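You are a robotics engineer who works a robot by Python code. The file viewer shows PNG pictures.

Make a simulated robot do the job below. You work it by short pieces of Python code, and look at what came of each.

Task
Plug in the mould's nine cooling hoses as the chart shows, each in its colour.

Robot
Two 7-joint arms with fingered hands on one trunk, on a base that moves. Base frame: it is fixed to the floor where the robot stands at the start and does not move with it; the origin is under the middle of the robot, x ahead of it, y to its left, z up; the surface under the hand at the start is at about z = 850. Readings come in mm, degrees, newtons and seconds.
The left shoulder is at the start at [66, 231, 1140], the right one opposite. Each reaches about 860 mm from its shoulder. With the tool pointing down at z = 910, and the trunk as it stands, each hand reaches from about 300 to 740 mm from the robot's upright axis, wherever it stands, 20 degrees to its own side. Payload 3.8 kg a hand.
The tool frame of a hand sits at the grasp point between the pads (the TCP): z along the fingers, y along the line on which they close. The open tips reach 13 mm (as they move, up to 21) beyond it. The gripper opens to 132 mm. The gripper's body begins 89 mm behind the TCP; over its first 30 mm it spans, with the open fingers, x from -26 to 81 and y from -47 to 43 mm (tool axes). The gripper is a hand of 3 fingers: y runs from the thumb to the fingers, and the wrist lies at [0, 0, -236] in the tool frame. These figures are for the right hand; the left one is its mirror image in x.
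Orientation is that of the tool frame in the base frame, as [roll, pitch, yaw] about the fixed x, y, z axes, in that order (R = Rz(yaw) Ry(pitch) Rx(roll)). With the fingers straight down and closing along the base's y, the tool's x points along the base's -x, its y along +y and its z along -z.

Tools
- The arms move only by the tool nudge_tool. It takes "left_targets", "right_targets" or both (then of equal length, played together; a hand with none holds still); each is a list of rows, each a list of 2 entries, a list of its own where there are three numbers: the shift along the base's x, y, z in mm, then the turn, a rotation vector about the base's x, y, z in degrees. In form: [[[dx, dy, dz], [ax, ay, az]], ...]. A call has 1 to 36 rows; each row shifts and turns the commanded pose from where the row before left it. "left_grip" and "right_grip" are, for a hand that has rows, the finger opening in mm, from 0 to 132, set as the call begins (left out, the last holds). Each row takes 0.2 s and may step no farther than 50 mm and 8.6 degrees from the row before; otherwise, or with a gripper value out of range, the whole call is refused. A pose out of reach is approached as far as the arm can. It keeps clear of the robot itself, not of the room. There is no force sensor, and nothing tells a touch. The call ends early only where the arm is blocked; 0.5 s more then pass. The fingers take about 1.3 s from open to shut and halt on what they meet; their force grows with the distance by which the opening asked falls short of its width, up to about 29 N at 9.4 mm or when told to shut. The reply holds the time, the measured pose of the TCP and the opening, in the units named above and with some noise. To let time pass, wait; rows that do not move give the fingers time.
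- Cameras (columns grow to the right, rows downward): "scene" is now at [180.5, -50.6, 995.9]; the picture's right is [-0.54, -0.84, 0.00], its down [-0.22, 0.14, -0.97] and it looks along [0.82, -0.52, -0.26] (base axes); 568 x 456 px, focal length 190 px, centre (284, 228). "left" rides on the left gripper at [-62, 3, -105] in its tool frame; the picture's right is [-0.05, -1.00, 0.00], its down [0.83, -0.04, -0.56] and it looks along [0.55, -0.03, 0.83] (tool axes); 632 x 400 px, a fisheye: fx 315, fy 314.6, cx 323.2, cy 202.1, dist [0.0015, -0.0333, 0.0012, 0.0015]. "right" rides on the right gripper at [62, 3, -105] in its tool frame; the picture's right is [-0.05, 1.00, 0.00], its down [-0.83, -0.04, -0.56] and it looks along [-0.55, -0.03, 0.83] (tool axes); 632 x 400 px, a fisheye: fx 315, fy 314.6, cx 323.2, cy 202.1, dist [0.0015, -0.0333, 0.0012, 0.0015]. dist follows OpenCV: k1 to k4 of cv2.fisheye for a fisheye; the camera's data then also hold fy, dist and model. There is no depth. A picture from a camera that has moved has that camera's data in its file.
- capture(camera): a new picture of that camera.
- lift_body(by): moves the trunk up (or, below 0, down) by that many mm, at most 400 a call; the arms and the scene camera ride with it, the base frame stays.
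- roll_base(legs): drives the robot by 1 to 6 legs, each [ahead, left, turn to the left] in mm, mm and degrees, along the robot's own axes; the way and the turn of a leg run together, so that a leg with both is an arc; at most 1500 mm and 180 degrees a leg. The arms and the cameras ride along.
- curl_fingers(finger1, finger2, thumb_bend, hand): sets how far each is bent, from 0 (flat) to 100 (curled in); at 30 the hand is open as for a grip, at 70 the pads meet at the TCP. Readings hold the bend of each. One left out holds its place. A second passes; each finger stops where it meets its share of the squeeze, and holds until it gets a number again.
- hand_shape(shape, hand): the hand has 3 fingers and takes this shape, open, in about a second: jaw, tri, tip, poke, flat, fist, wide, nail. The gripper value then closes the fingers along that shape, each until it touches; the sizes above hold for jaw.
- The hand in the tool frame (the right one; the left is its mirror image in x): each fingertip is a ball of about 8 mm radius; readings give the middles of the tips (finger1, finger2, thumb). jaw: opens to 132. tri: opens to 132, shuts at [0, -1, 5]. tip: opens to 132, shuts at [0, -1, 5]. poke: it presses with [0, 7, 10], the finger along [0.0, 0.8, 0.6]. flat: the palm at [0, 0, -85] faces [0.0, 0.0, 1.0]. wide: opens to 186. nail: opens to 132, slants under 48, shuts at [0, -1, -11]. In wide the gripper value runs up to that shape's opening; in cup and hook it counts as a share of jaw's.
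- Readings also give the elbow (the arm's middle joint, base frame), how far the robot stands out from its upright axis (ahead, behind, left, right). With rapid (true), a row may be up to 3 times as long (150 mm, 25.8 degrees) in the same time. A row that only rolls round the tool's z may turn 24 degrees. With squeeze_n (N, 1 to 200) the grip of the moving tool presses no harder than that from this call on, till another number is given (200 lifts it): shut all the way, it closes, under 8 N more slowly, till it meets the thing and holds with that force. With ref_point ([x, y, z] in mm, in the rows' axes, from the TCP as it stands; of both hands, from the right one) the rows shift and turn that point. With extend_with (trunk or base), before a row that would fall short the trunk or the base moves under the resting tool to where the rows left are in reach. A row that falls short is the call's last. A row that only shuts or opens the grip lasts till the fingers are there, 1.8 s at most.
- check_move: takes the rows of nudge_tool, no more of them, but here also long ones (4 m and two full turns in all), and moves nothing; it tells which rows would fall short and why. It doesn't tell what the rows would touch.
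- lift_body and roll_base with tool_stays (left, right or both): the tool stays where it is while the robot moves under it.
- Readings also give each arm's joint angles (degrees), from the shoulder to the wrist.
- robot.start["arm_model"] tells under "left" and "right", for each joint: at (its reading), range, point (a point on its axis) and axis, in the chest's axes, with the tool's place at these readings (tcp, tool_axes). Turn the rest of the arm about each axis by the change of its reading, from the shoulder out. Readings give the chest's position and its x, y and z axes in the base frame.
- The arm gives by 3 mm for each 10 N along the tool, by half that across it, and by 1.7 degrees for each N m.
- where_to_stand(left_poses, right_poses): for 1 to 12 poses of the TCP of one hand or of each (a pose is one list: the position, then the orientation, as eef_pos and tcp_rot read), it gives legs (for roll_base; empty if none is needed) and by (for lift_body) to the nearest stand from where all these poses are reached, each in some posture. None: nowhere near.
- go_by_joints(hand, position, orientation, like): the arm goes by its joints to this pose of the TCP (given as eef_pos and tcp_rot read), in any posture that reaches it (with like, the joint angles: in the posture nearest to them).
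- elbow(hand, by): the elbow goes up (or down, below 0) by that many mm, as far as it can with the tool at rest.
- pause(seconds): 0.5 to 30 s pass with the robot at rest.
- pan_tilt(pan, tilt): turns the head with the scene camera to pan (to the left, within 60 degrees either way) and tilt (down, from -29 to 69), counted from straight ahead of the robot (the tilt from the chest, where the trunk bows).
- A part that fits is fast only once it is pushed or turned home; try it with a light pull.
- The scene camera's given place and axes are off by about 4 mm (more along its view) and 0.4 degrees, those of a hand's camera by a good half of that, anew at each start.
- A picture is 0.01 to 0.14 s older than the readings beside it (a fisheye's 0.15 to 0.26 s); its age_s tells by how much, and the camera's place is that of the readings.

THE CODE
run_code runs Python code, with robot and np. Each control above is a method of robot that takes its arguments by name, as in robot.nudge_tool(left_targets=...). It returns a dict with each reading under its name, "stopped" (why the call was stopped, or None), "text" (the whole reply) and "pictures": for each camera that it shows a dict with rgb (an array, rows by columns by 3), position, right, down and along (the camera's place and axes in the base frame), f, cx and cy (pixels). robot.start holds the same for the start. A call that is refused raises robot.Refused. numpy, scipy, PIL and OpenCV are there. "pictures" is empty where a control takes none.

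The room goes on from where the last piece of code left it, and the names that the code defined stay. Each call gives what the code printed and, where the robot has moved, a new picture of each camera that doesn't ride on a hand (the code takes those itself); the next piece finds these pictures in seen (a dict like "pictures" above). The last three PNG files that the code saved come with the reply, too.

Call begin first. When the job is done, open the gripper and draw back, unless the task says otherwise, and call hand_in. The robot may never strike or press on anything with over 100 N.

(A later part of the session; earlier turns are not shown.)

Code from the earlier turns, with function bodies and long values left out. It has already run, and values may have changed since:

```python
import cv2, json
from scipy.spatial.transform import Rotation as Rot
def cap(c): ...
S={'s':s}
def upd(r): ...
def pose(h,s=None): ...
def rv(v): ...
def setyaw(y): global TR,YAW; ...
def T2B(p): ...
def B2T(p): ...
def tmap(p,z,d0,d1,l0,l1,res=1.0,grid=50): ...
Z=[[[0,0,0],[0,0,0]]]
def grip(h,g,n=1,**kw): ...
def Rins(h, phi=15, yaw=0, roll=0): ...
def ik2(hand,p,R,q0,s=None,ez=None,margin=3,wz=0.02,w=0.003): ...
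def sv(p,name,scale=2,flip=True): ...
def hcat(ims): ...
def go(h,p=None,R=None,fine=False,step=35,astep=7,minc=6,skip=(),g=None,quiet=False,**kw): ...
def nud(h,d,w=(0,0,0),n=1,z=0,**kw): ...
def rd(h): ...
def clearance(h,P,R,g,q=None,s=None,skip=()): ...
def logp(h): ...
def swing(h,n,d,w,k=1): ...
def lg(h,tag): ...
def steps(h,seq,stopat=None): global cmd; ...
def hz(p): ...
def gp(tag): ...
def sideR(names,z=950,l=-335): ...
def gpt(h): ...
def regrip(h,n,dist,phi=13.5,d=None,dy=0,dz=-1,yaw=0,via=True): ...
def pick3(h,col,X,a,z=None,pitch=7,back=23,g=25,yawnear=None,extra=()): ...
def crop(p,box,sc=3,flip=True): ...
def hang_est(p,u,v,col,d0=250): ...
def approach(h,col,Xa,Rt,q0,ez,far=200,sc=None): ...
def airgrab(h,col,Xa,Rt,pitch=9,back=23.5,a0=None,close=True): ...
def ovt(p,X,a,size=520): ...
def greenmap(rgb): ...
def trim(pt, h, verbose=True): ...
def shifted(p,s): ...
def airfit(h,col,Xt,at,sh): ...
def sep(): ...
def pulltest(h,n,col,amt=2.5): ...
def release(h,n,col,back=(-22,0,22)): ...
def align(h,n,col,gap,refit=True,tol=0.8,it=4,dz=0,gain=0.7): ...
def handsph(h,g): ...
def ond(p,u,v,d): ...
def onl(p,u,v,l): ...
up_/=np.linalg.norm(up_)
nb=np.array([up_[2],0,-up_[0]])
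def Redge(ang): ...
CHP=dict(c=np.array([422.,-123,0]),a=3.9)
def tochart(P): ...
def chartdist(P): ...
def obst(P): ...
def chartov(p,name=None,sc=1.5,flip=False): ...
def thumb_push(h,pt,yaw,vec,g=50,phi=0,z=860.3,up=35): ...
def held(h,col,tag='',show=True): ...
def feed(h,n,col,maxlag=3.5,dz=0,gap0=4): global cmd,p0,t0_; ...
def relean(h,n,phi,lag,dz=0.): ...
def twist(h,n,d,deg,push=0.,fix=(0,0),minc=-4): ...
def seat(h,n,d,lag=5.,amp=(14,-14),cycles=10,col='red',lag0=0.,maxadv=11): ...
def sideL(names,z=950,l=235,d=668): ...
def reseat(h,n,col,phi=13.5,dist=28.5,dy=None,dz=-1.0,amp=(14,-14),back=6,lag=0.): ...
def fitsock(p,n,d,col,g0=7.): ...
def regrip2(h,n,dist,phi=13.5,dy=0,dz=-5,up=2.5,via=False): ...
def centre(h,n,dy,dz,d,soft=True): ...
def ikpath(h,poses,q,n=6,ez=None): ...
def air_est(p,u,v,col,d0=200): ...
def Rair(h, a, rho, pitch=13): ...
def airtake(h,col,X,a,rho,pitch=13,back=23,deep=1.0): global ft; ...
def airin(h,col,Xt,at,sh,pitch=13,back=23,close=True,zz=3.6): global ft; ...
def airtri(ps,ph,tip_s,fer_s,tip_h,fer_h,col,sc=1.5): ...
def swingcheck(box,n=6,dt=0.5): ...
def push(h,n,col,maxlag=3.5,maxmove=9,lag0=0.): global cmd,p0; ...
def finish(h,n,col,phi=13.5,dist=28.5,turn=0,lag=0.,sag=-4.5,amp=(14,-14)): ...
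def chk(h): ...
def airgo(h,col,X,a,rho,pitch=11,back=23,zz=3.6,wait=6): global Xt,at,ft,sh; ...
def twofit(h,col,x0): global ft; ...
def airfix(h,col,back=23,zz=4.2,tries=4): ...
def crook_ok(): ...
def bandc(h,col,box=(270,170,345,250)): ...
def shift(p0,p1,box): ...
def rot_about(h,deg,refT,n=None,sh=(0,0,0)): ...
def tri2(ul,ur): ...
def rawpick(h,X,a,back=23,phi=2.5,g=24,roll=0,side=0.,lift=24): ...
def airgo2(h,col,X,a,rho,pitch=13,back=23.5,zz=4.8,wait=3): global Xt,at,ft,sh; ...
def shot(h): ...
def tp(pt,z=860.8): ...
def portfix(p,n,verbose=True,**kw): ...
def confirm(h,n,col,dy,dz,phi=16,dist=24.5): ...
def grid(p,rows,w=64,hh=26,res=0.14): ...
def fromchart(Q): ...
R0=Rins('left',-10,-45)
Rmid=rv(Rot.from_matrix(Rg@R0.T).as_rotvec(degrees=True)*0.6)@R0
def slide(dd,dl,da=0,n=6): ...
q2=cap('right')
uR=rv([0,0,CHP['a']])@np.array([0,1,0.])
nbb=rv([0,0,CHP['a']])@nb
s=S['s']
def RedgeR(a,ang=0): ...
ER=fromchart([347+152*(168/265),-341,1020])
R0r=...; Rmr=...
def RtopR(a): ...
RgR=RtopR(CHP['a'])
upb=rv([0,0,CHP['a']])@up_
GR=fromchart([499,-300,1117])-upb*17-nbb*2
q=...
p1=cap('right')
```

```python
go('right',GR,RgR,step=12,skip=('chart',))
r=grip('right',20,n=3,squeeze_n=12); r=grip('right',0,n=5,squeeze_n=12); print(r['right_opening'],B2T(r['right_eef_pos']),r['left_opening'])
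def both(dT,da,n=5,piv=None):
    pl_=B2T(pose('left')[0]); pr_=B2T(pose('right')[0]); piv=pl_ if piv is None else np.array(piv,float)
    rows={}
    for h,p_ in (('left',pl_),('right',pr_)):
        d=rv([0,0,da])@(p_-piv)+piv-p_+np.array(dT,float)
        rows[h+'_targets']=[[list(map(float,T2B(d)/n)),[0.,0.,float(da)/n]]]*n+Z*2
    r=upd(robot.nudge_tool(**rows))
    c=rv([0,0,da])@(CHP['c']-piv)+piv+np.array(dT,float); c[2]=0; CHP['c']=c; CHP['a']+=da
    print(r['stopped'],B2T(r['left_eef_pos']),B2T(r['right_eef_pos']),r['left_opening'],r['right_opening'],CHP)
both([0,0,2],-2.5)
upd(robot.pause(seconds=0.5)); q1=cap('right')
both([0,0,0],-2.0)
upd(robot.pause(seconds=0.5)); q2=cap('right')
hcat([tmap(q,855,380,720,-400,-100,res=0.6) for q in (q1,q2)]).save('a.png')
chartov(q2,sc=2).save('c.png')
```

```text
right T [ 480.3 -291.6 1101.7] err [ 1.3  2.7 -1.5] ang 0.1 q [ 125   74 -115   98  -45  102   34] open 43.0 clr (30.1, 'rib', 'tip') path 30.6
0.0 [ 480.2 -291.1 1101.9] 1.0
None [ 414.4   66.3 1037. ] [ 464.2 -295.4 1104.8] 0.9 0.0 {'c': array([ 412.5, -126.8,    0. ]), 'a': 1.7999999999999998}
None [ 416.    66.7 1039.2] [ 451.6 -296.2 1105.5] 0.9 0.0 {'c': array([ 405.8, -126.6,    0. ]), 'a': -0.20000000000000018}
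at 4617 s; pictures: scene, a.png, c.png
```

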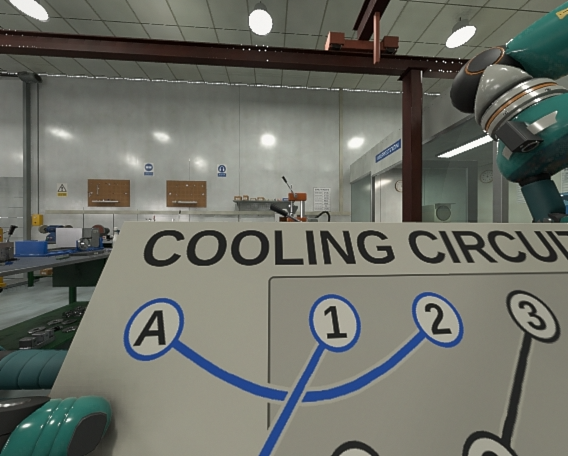

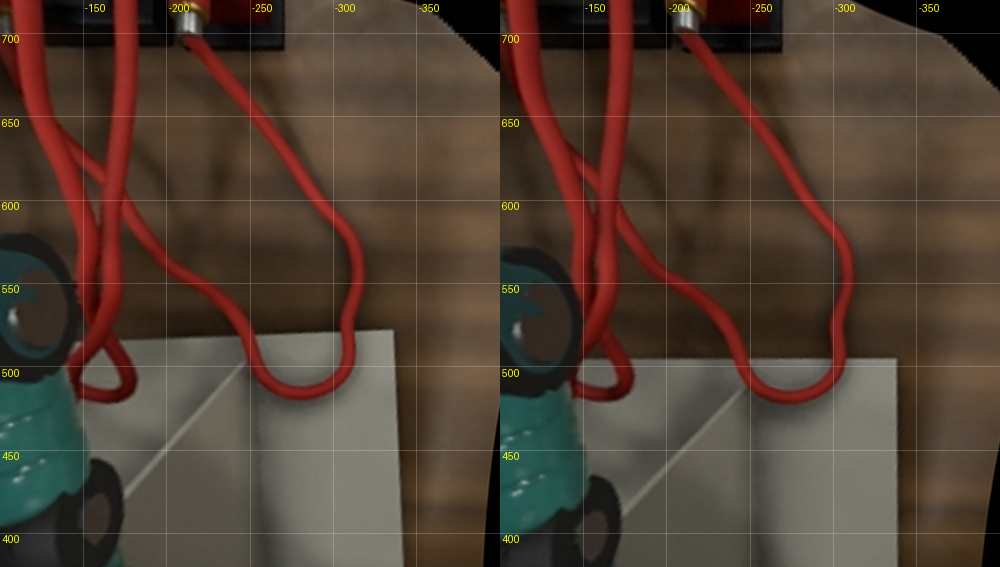

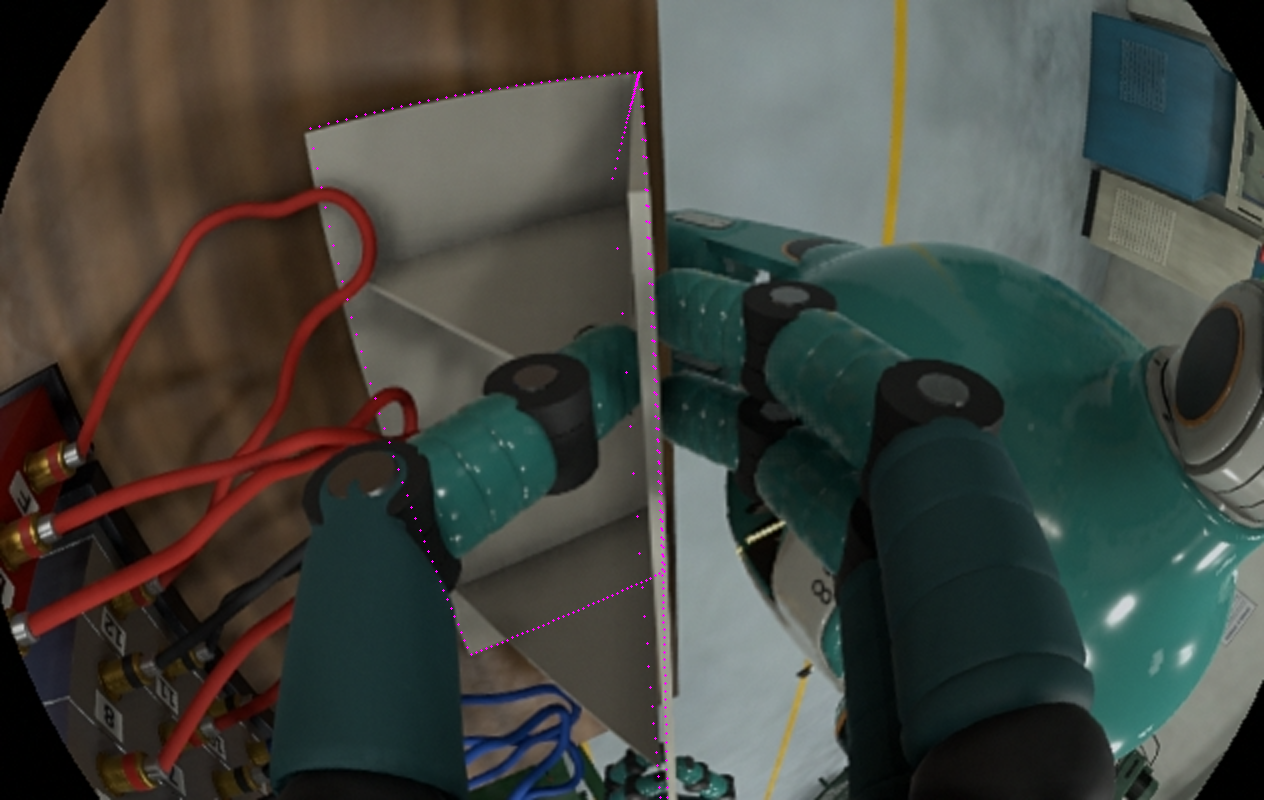

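```python
both([0,0,0],-1.3)
upd(robot.pause(seconds=1.0)); q1=cap('right')
tmap(q1,855,380,720,-400,-100,res=0.5).save('a.png')
chartov(q1,sc=2).save('c.png')
```

```text
None [ 415.1   65.  1037.1] [ 443.5 -298.5 1106. ] 0.9 0.0 {'c': array([ 401.4, -126.3,    0. ]), 'a': -1.5000000000000002}
at 4619 s; pictures: scene, a.png, c.png
```

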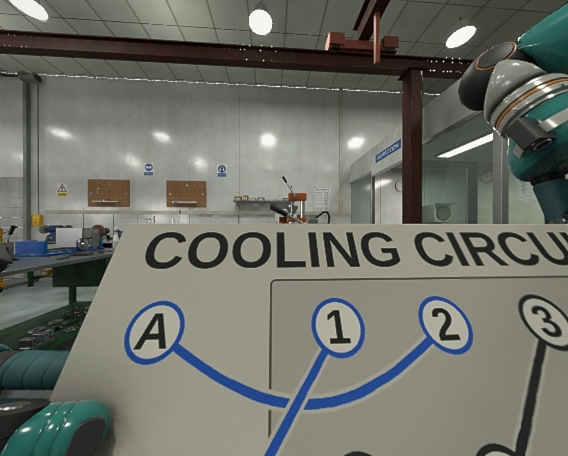

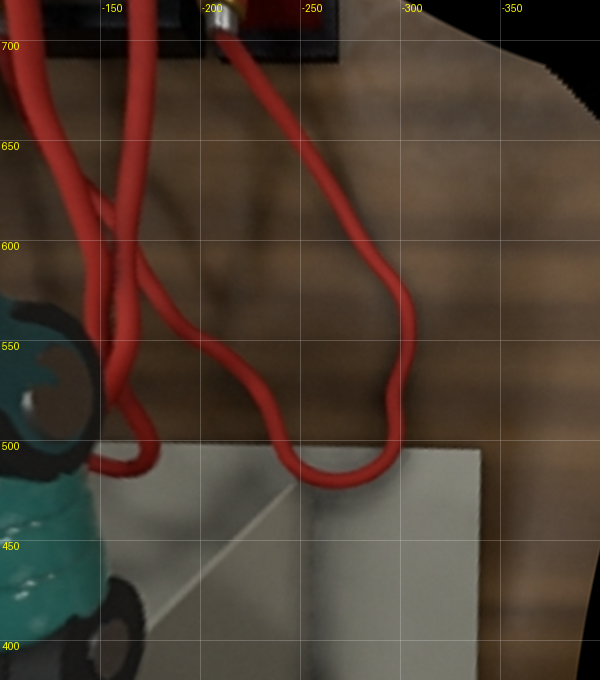

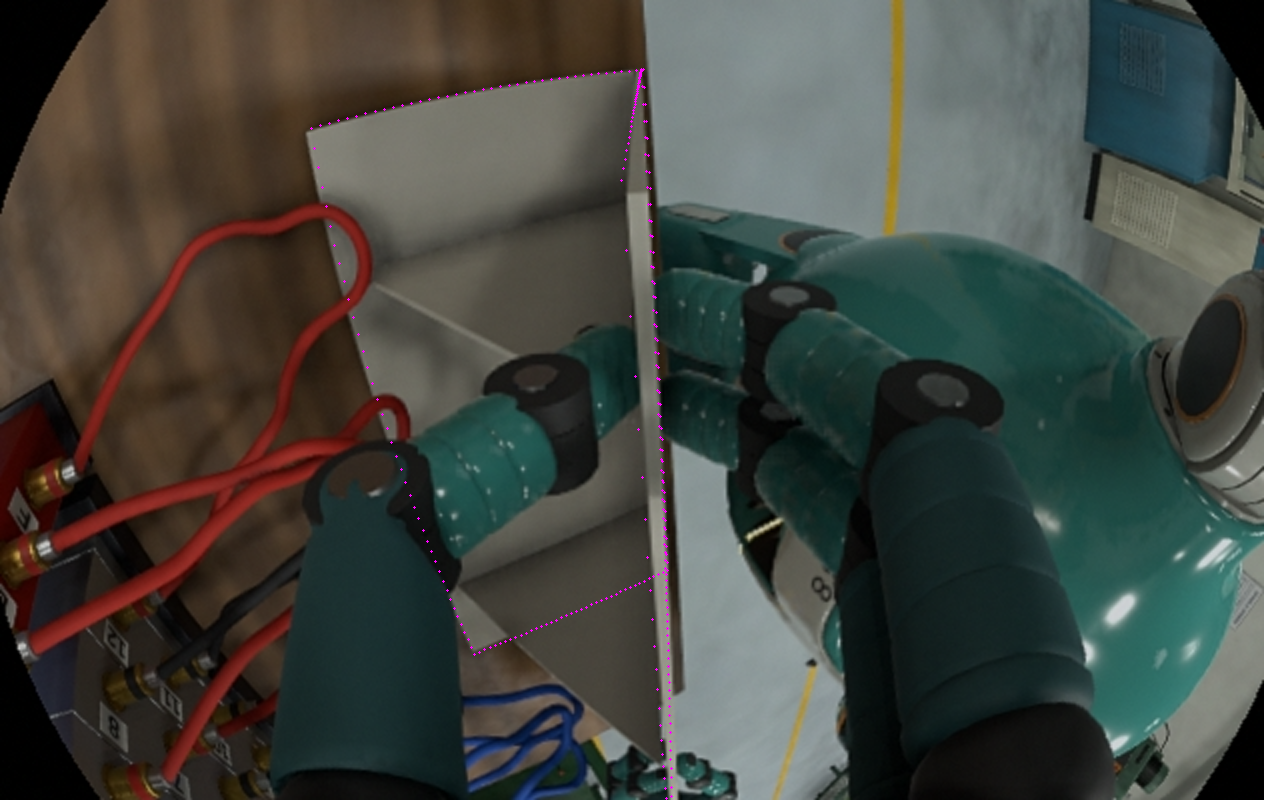

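```python
both([0,0,0],-1.4)
upd(robot.pause(seconds=1.0)); q1=cap('right')
tmap(q1,855,380,720,-400,-100,res=0.5).save('a.png')
chartov(q1,sc=2).save('c.png')
```

```text
None [ 415.1   65.3 1038.4] [ 434.5 -298.4 1104. ] 0.9 0.0 {'c': array([ 396.8, -125.9,    0. ]), 'a': -2.9000000000000004}
at 4622 s; pictures: scene, a.png, c.png
```

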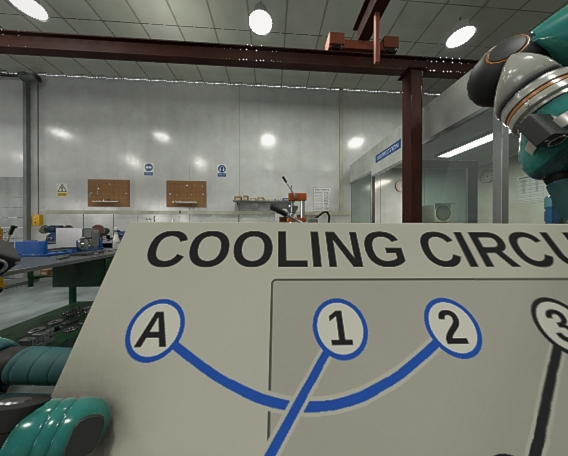

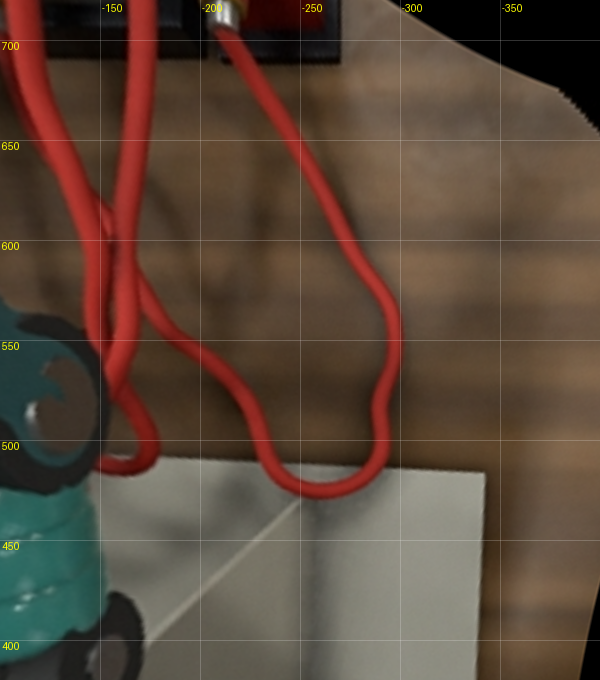

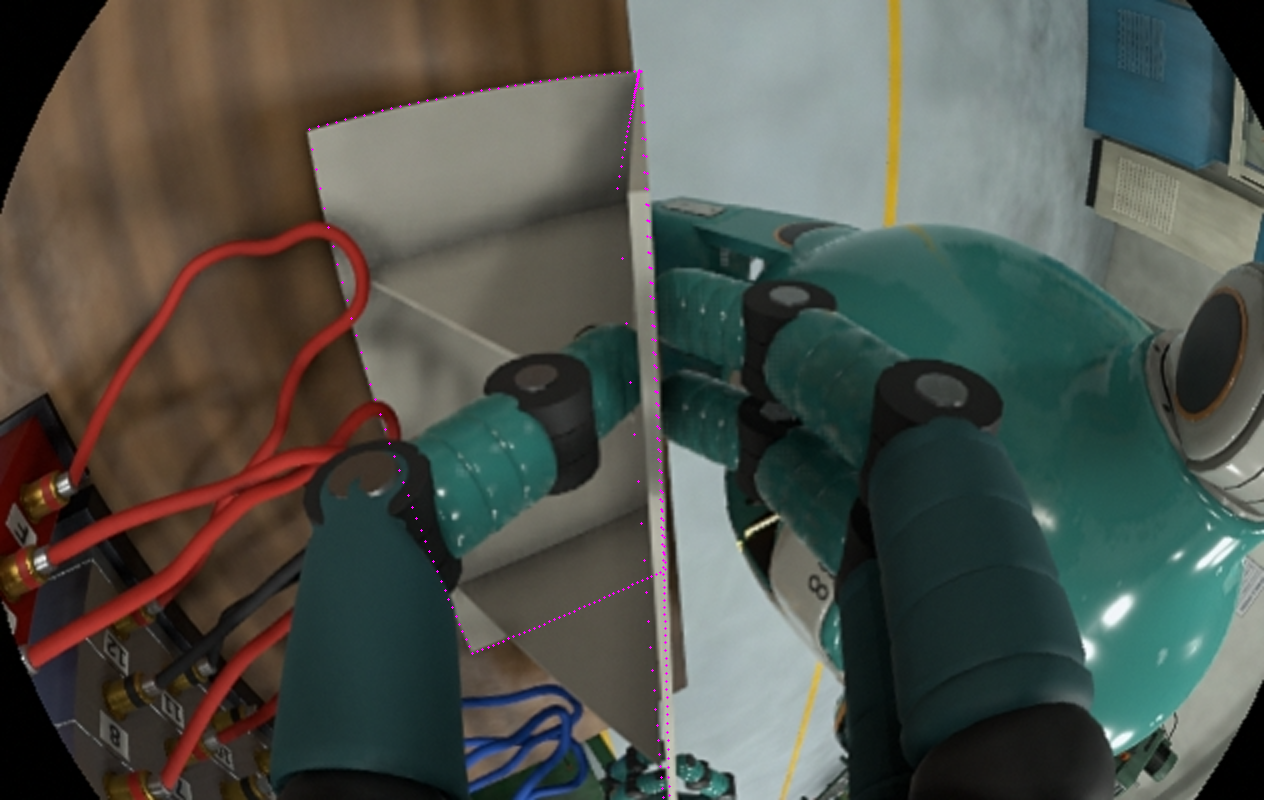

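```python
both([0,-6,0],-1.0)
upd(robot.pause(seconds=1.0)); q1=cap('right')
tmap(q1,855,380,720,-400,-100,res=0.5).save('a.png')
chartov(q1,sc=2).save('c.png')
```

```text
None [ 415.6   60.1 1038.4] [ 429.  -305.9 1106.8] 0.9 0.0 {'c': array([ 393.4, -131.6,    0. ]), 'a': -3.9000000000000004}
at 4624 s; pictures: scene, a.png, c.png
```

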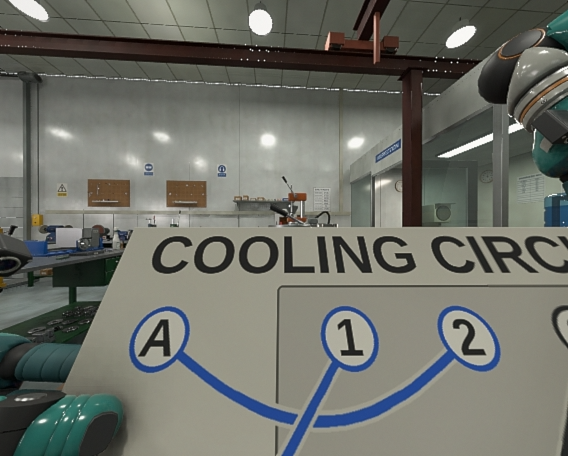

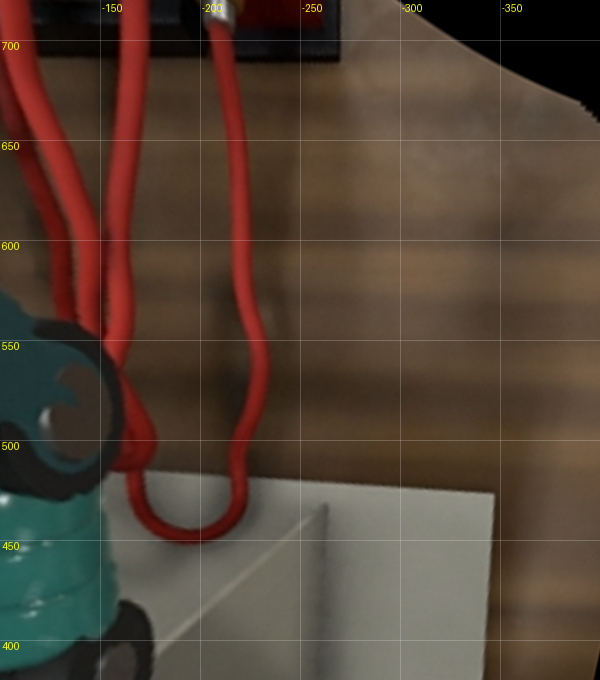

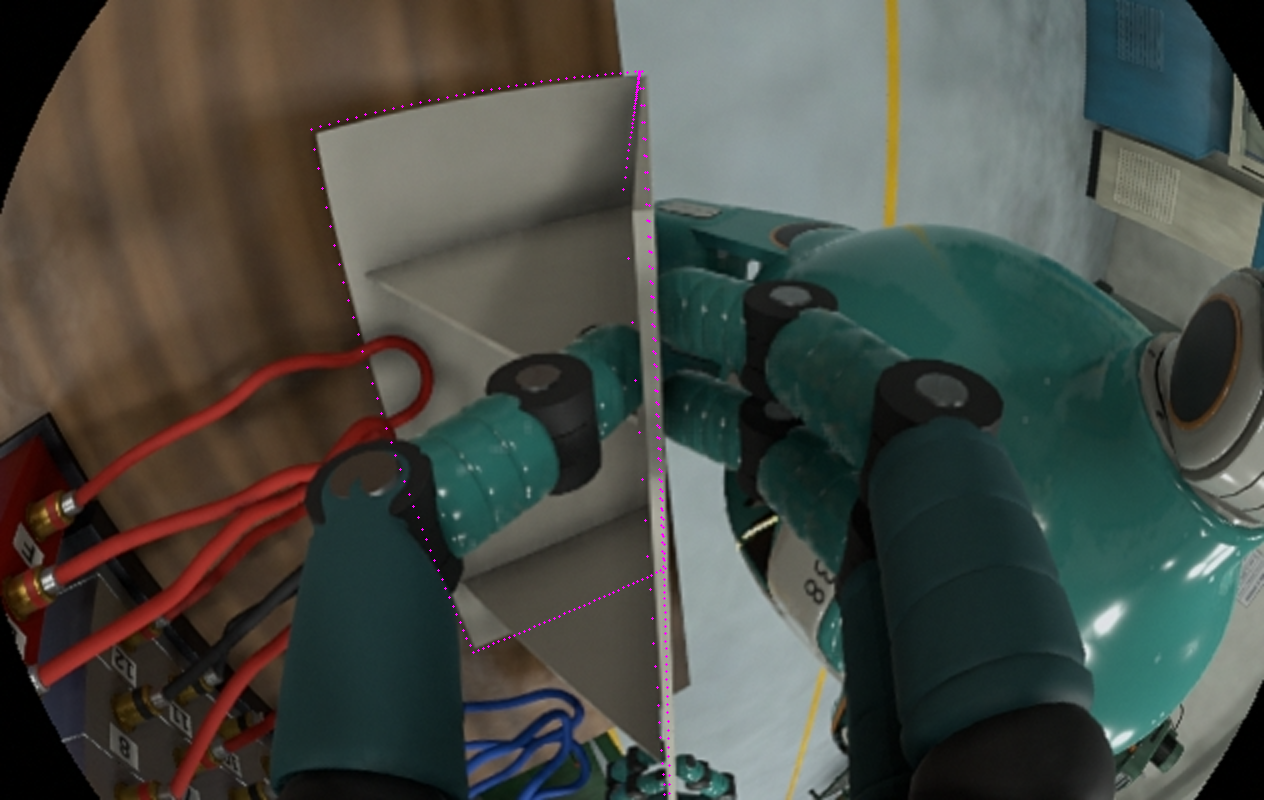

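```python
both([10,0,0],3.9,n=8)
d=np.array([443.5,-128.5,0])-CHP['c']
both([d[0],d[1],0],0,n=8)
upd(robot.pause(seconds=1.0)); q1=cap('right'); p1=cap('left')
tmap(q1,855,330,720,-400,150,res=0.6).save('a.png')
chartov(p1,sc=2).save('b.png');chartov(q1,sc=2).save('c.png')
```

```text
None [ 423.8   60.  1039.8] [ 462.1 -304.2 1105.3] 0.9 0.0 {'c': array([ 416.5, -132.6,    0. ]), 'a': -4.440892098500626e-16}
None [ 450.9   64.9 1037.5] [ 488.2 -299.8 1107.4] 0.7 0.2 {'c': array([ 443.5, -128.5,    0. ]), 'a': -4.440892098500626e-16}
at 4629 s; pictures: scene, a.png, b.png, c.png
```

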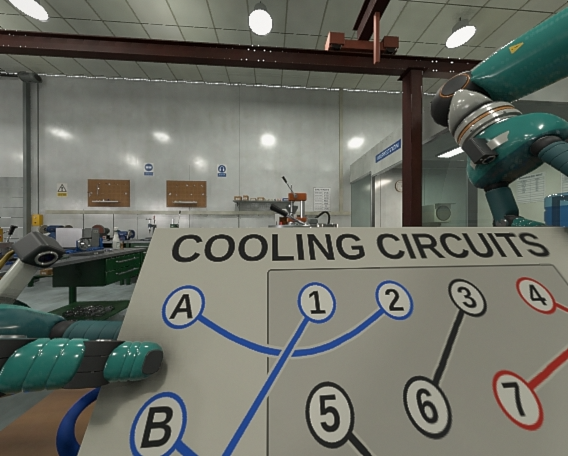

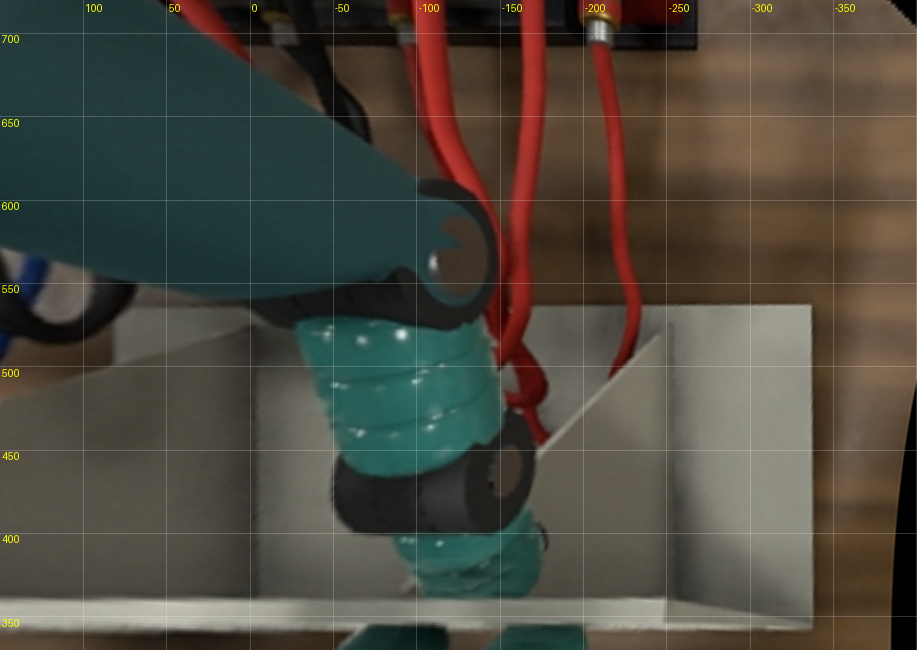

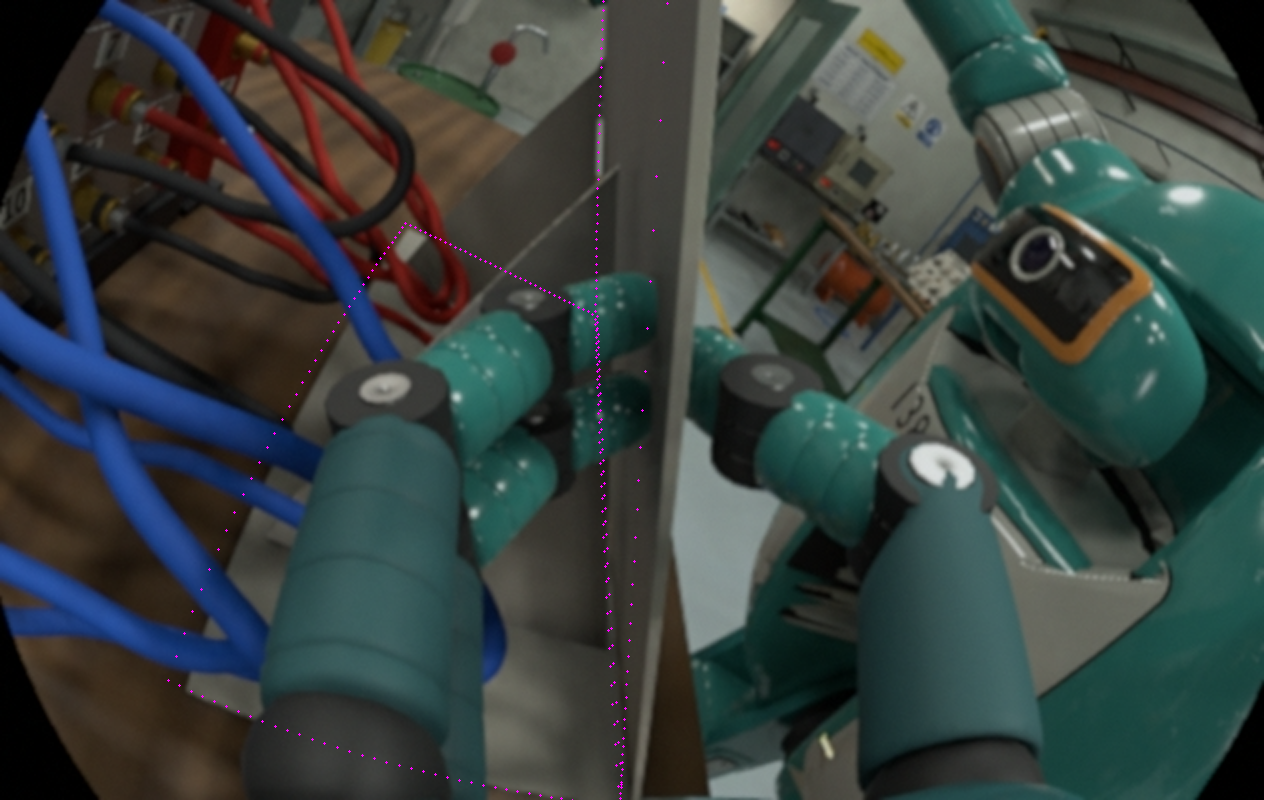

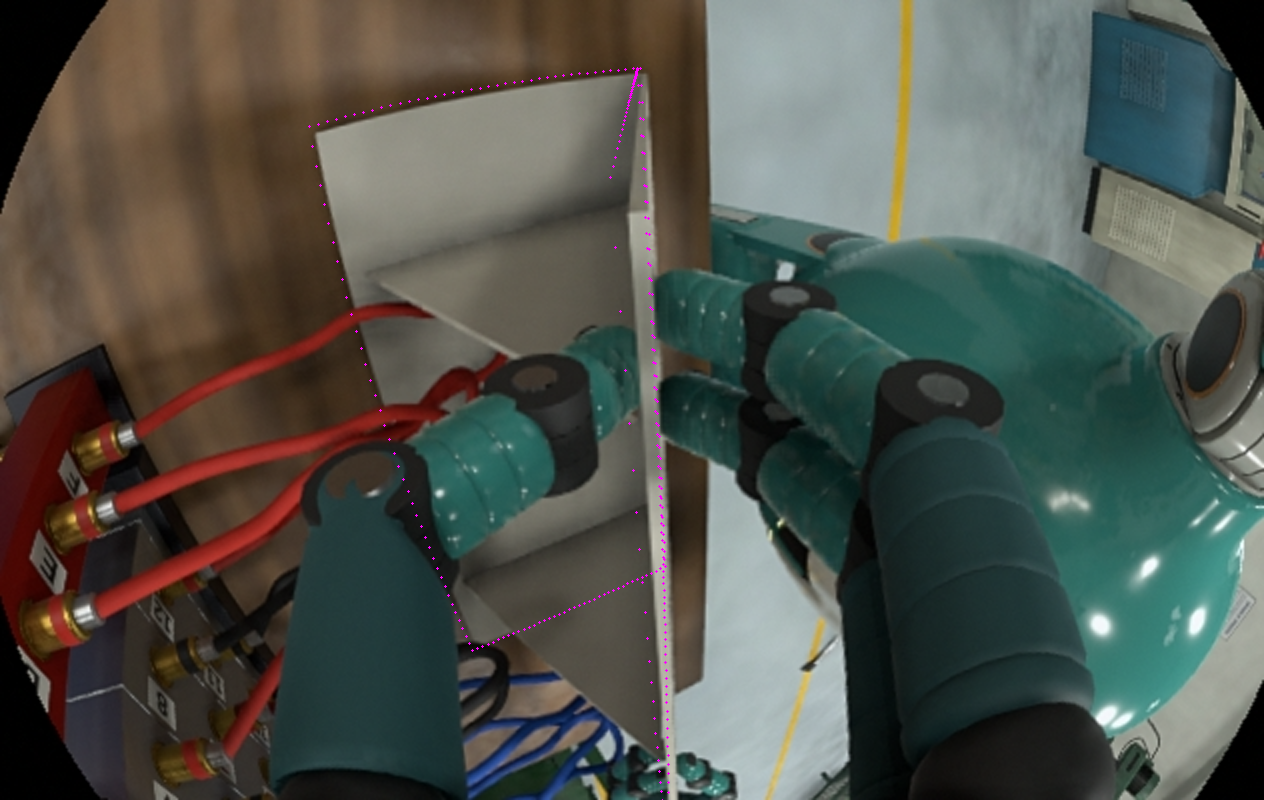

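```python
both([2,0,-2.5],0,n=2)
grip('left',22,n=5,squeeze_n=200)
nud('left',[0,36,2],n=5,z=1)
nud('left',[-15,60,25],n=6,z=1)
print(rd('left') if False else B2T(pose('left')[0]), S['s']['right_opening'])
grip('right',26,n=6,squeeze_n=200)
upd(robot.pause(seconds=1.0)); q1=cap('right')
nud('right',up_*55,n=6,z=1)
upd(robot.pause(seconds=1.0)); q2=cap('right'); p1=cap('left')
chartov(q1,sc=2).save('a.png');chartov(q2,sc=2).save('b.png');chartov(p1,sc=2).save('c.png')
```

```text
None [ 452.3   64.  1038.8] [ 491.1 -300.1 1104.4] 0.7 0.6 {'c': array([ 445.5, -128.5,    0. ]), 'a': -4.440892098500626e-16}
[ 438.1  160.9 1061.8] 1.4
at 4641 s; pictures: scene, a.png, b.png, c.png
```

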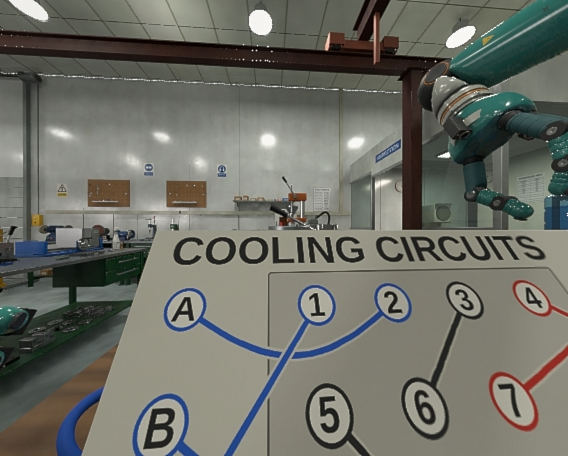

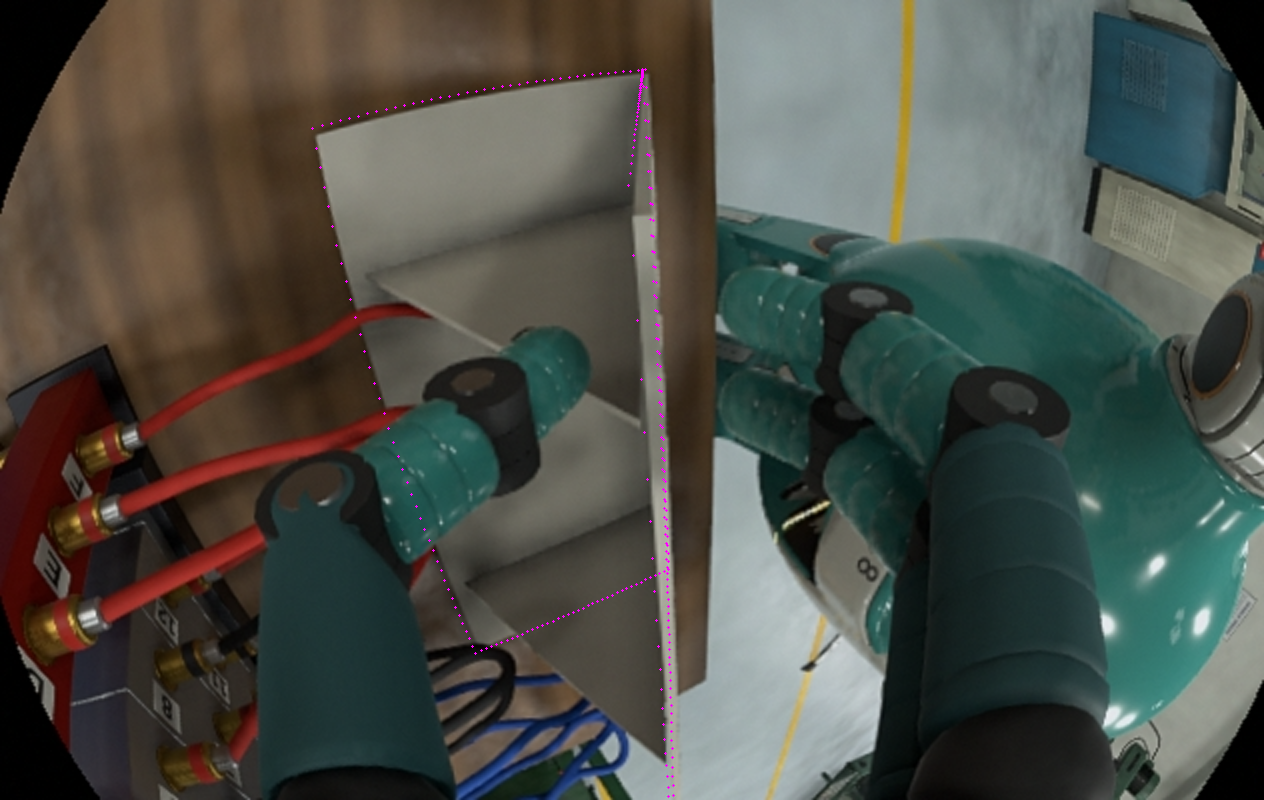

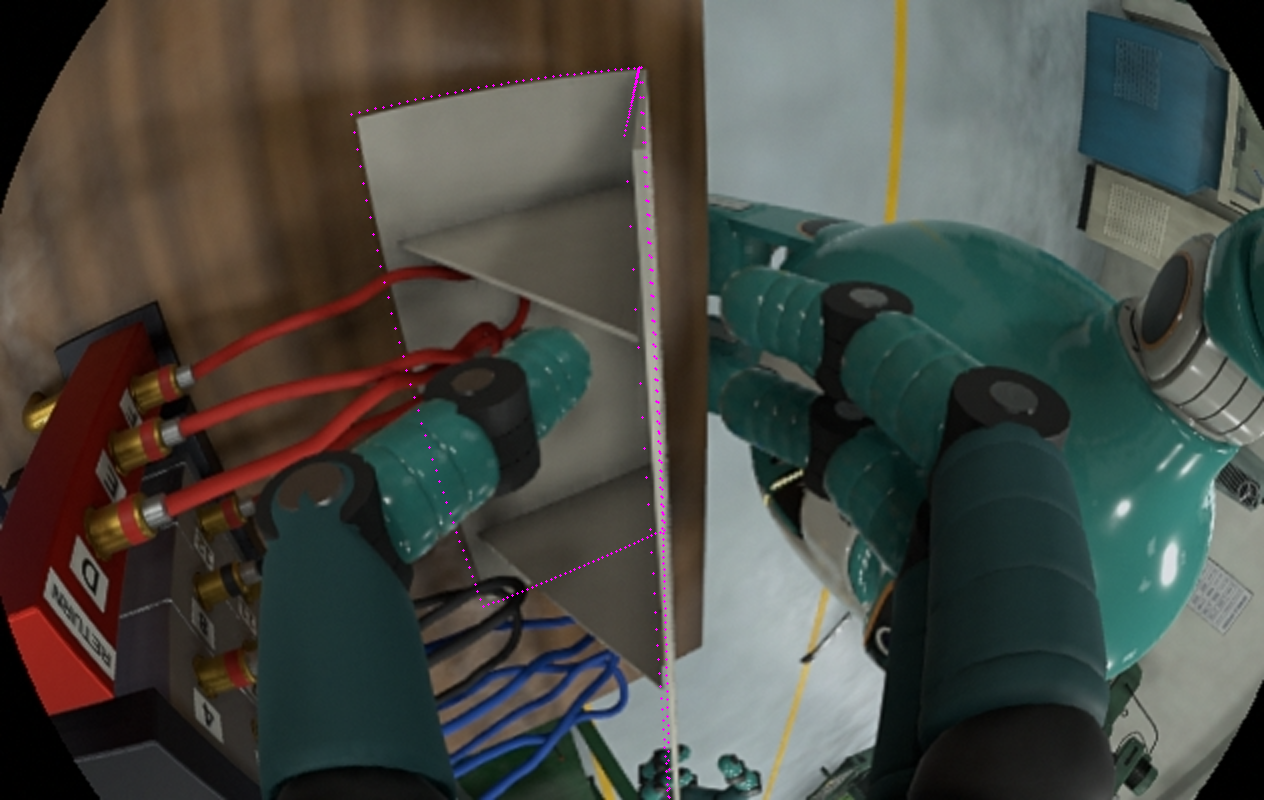

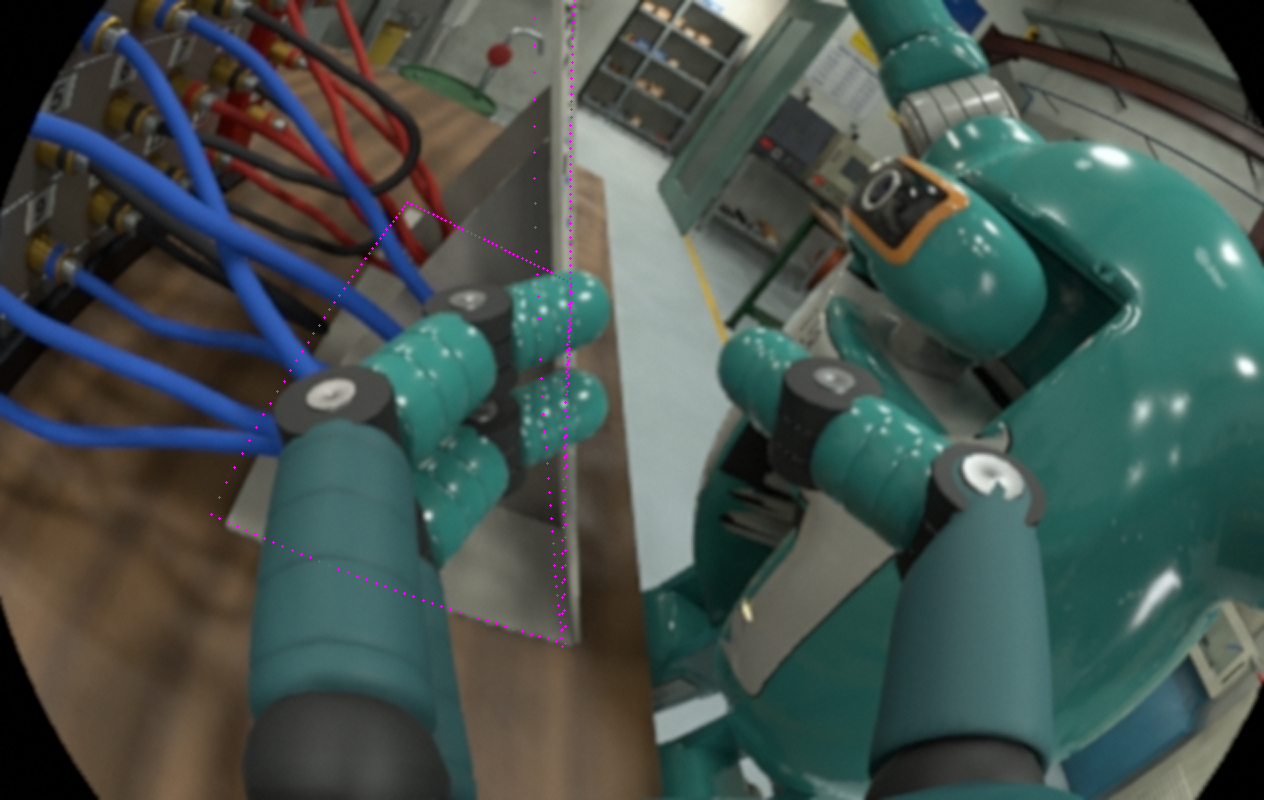

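```python
CHP.update({'c':np.array([442.,-127.,0]),'a':0.2})
go('left',[450,240,1140],Rmid)
go('left',[540,230,1210],R0)
go('left',[600,60,1200],Rins('left',-10,0),g=125)
go('right',[570,-290,1210],Rins('right',-10,45))
go('right',[600,-200,1200],Rins('right',-10,0),g=125)
upd(robot.pan_tilt(pan=-52,tilt=38)) if False else None
upd(robot.pause(seconds=1.0))
pl=cap('left');pr=cap('right'); PL0,PR0=pl,pr
chartov(pl,sc=2,flip=True).save('b.png');chartov(pr,sc=2,flip=True).save('c.png')
sv(robot.start['pictures']['scene'],'a.png',2,False)
print([k for k in S['s'].keys()]); ps=cap('scene'); print(B2T(np.array(ps['position'])),B2T(np.array(ps['along'])))
```

```text
left T [ 449.8  239.7 1141.1] err [-0.2 -0.3  1.1] ang 0.3 q [ 105   81 -108   90   -5  101  148] open 21.9 clr (132.5, 'chart', 'tip') path 65.6
left T [ 541.   227.5 1210.9] err [ 1.  -2.5  0.9] ang 0.3 q [131  65 -98  89 -54 105  92] open 21.9 clr (142.0, 'chart', 'dj') path 125.3
left T [ 598.6   59.5 1199.3] err [-1.4 -0.5 -0.7] ang 0.0 q [ 131   37 -102   61  -42  100  136] open 124.6 clr (107.1, 'top', 'tip') path 81.6
right T [ 570.3 -288.  1209.1] err [ 0.3  2.  -0.9] ang 0.4 q [ 140   67 -119   84  -52  100   78] open 24.3 clr (90.9, 'chart', 'tip') path 36.8
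right T [ 600.2 -202.2 1199.7] err [ 0.2 -2.2 -0.3] ang 0.4 q [ 138   53 -123   72  -37   96  121] open 124.2 clr (97.9, 'other dj', 'dj') path 79.8
['stopped', 'text', 'time_s', 'left_eef_pos', 'left_tcp_rot', 'left_opening', 'left_shape', 'left_bend', 'left_fingertips', 'left_joint angles', 'left_elbow', 'right_eef_pos', 'right_tcp_rot', 'right_opening', 'right_shape', 'right_bend', 'right_fingertips', 'right_joint angles', 'right_elbow', 'trunk travel left (down, up)', 'robot x, y, heading', 'stands out', 'chest position', 'chest axes', 'head pan, tilt', 'pictures']
[ 330.4   -7.4 1118. ] [ 1.  -0.1 -0. ]
at 4654 s; pictures: scene, b.png, c.png, a.png
```

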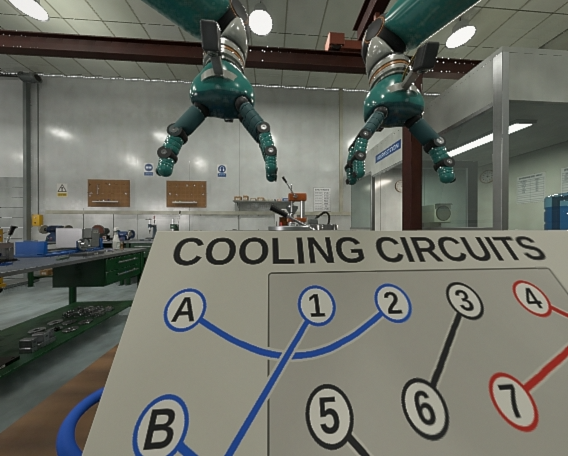

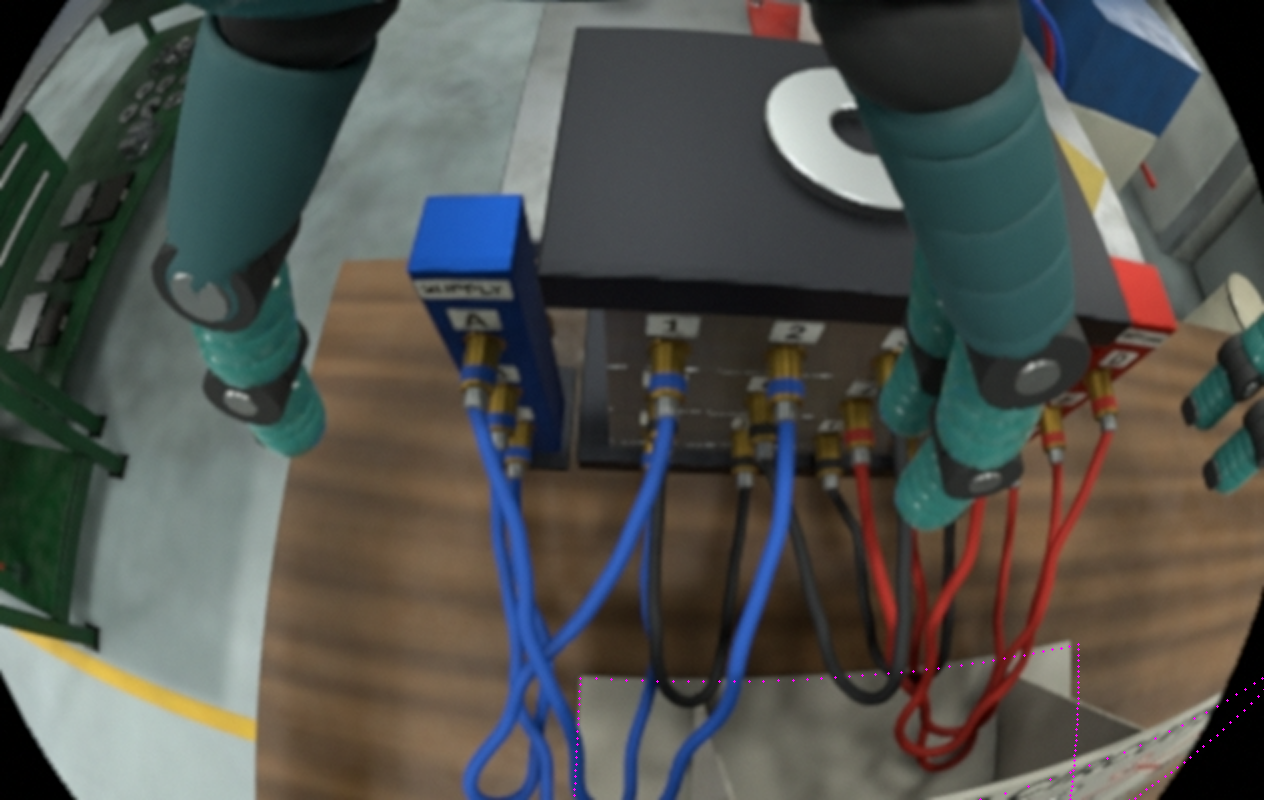

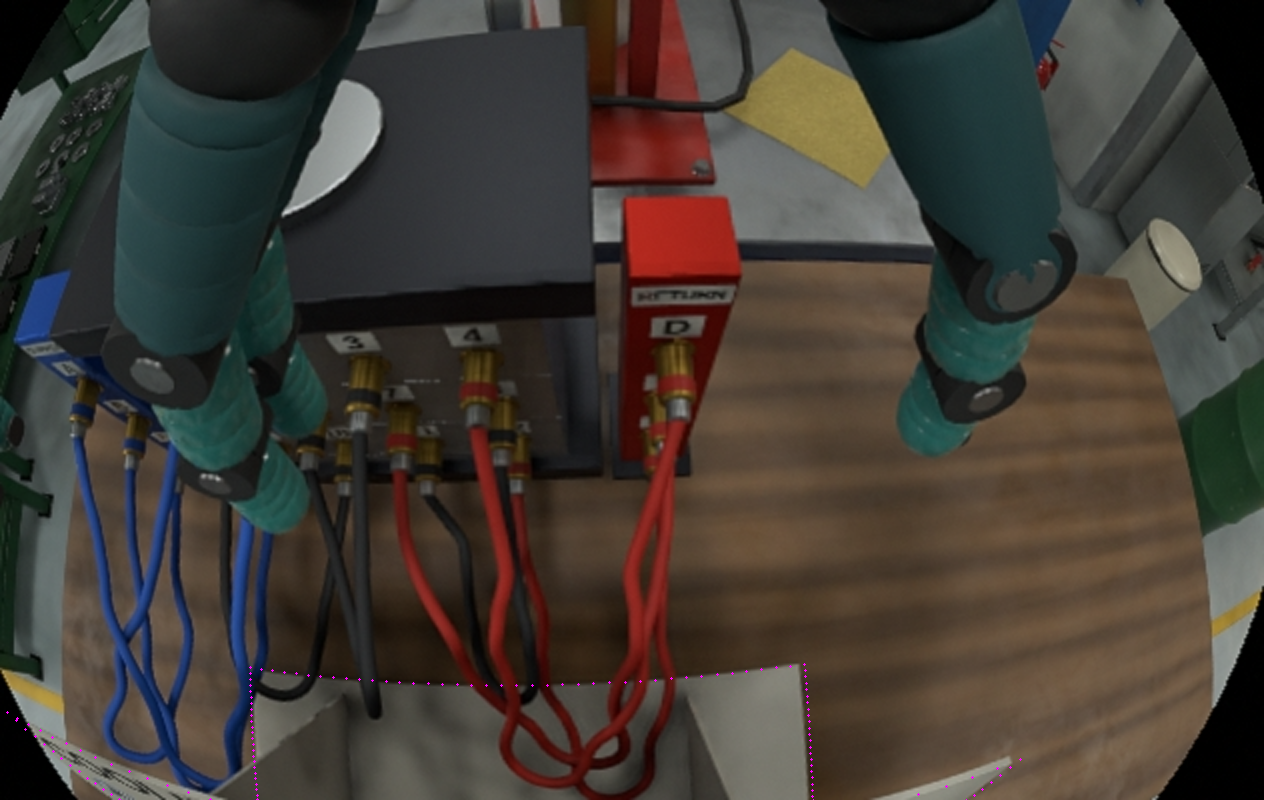

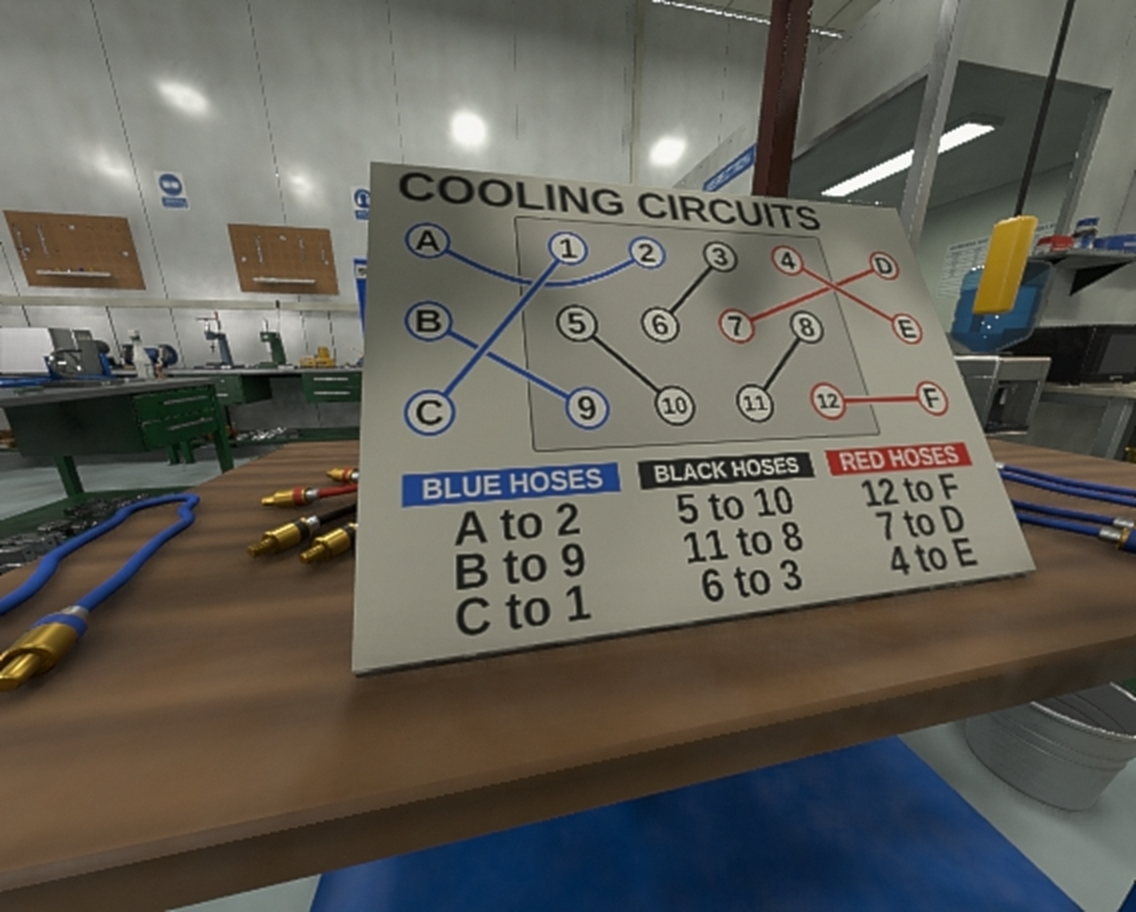

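```python
upd(robot.pause(seconds=30)); upd(robot.pause(seconds=30))
pl=cap('left');pr=cap('right')
def shift(a,b,box):
    A=cv2.cvtColor(a['rgb'],cv2.COLOR_RGB2GRAY).astype(np.float32)[box[1]:box[3],box[0]:box[2]]; B=cv2.cvtColor(b['rgb'],cv2.COLOR_RGB2GRAY).astype(np.float32)[box[1]:box[3],box[0]:box[2]]
    return np.round(cv2.phaseCorrelate(A,B,cv2.createHanningWindow(A.shape[::-1],cv2.CV_32F))[0],2)
print('right corner',shift(PR0,pr,(190,20,290,100)),'manifold',shift(PR0,pr,(250,220,340,320)))
print('left corner',shift(PL0,pl,(290,20,380,100)))
ps2=cap('scene'); print('scene chart',shift(ps,ps2,(150,230,520,440)))
chartov(robot.start['pictures']['scene'],sc=2).save('a.png')
hcat([tmap(pl,855,400,720,-420,200),tmap(pr,855,400,720,-420,200)]).save('b.png')
```

```text
right corner [ 0.  -0.2] manifold [0. 0.]
left corner [0.1 0.1]
scene chart [ 0.5 -0. ]
at 4714 s; pictures: scene, a.png, b.png
```

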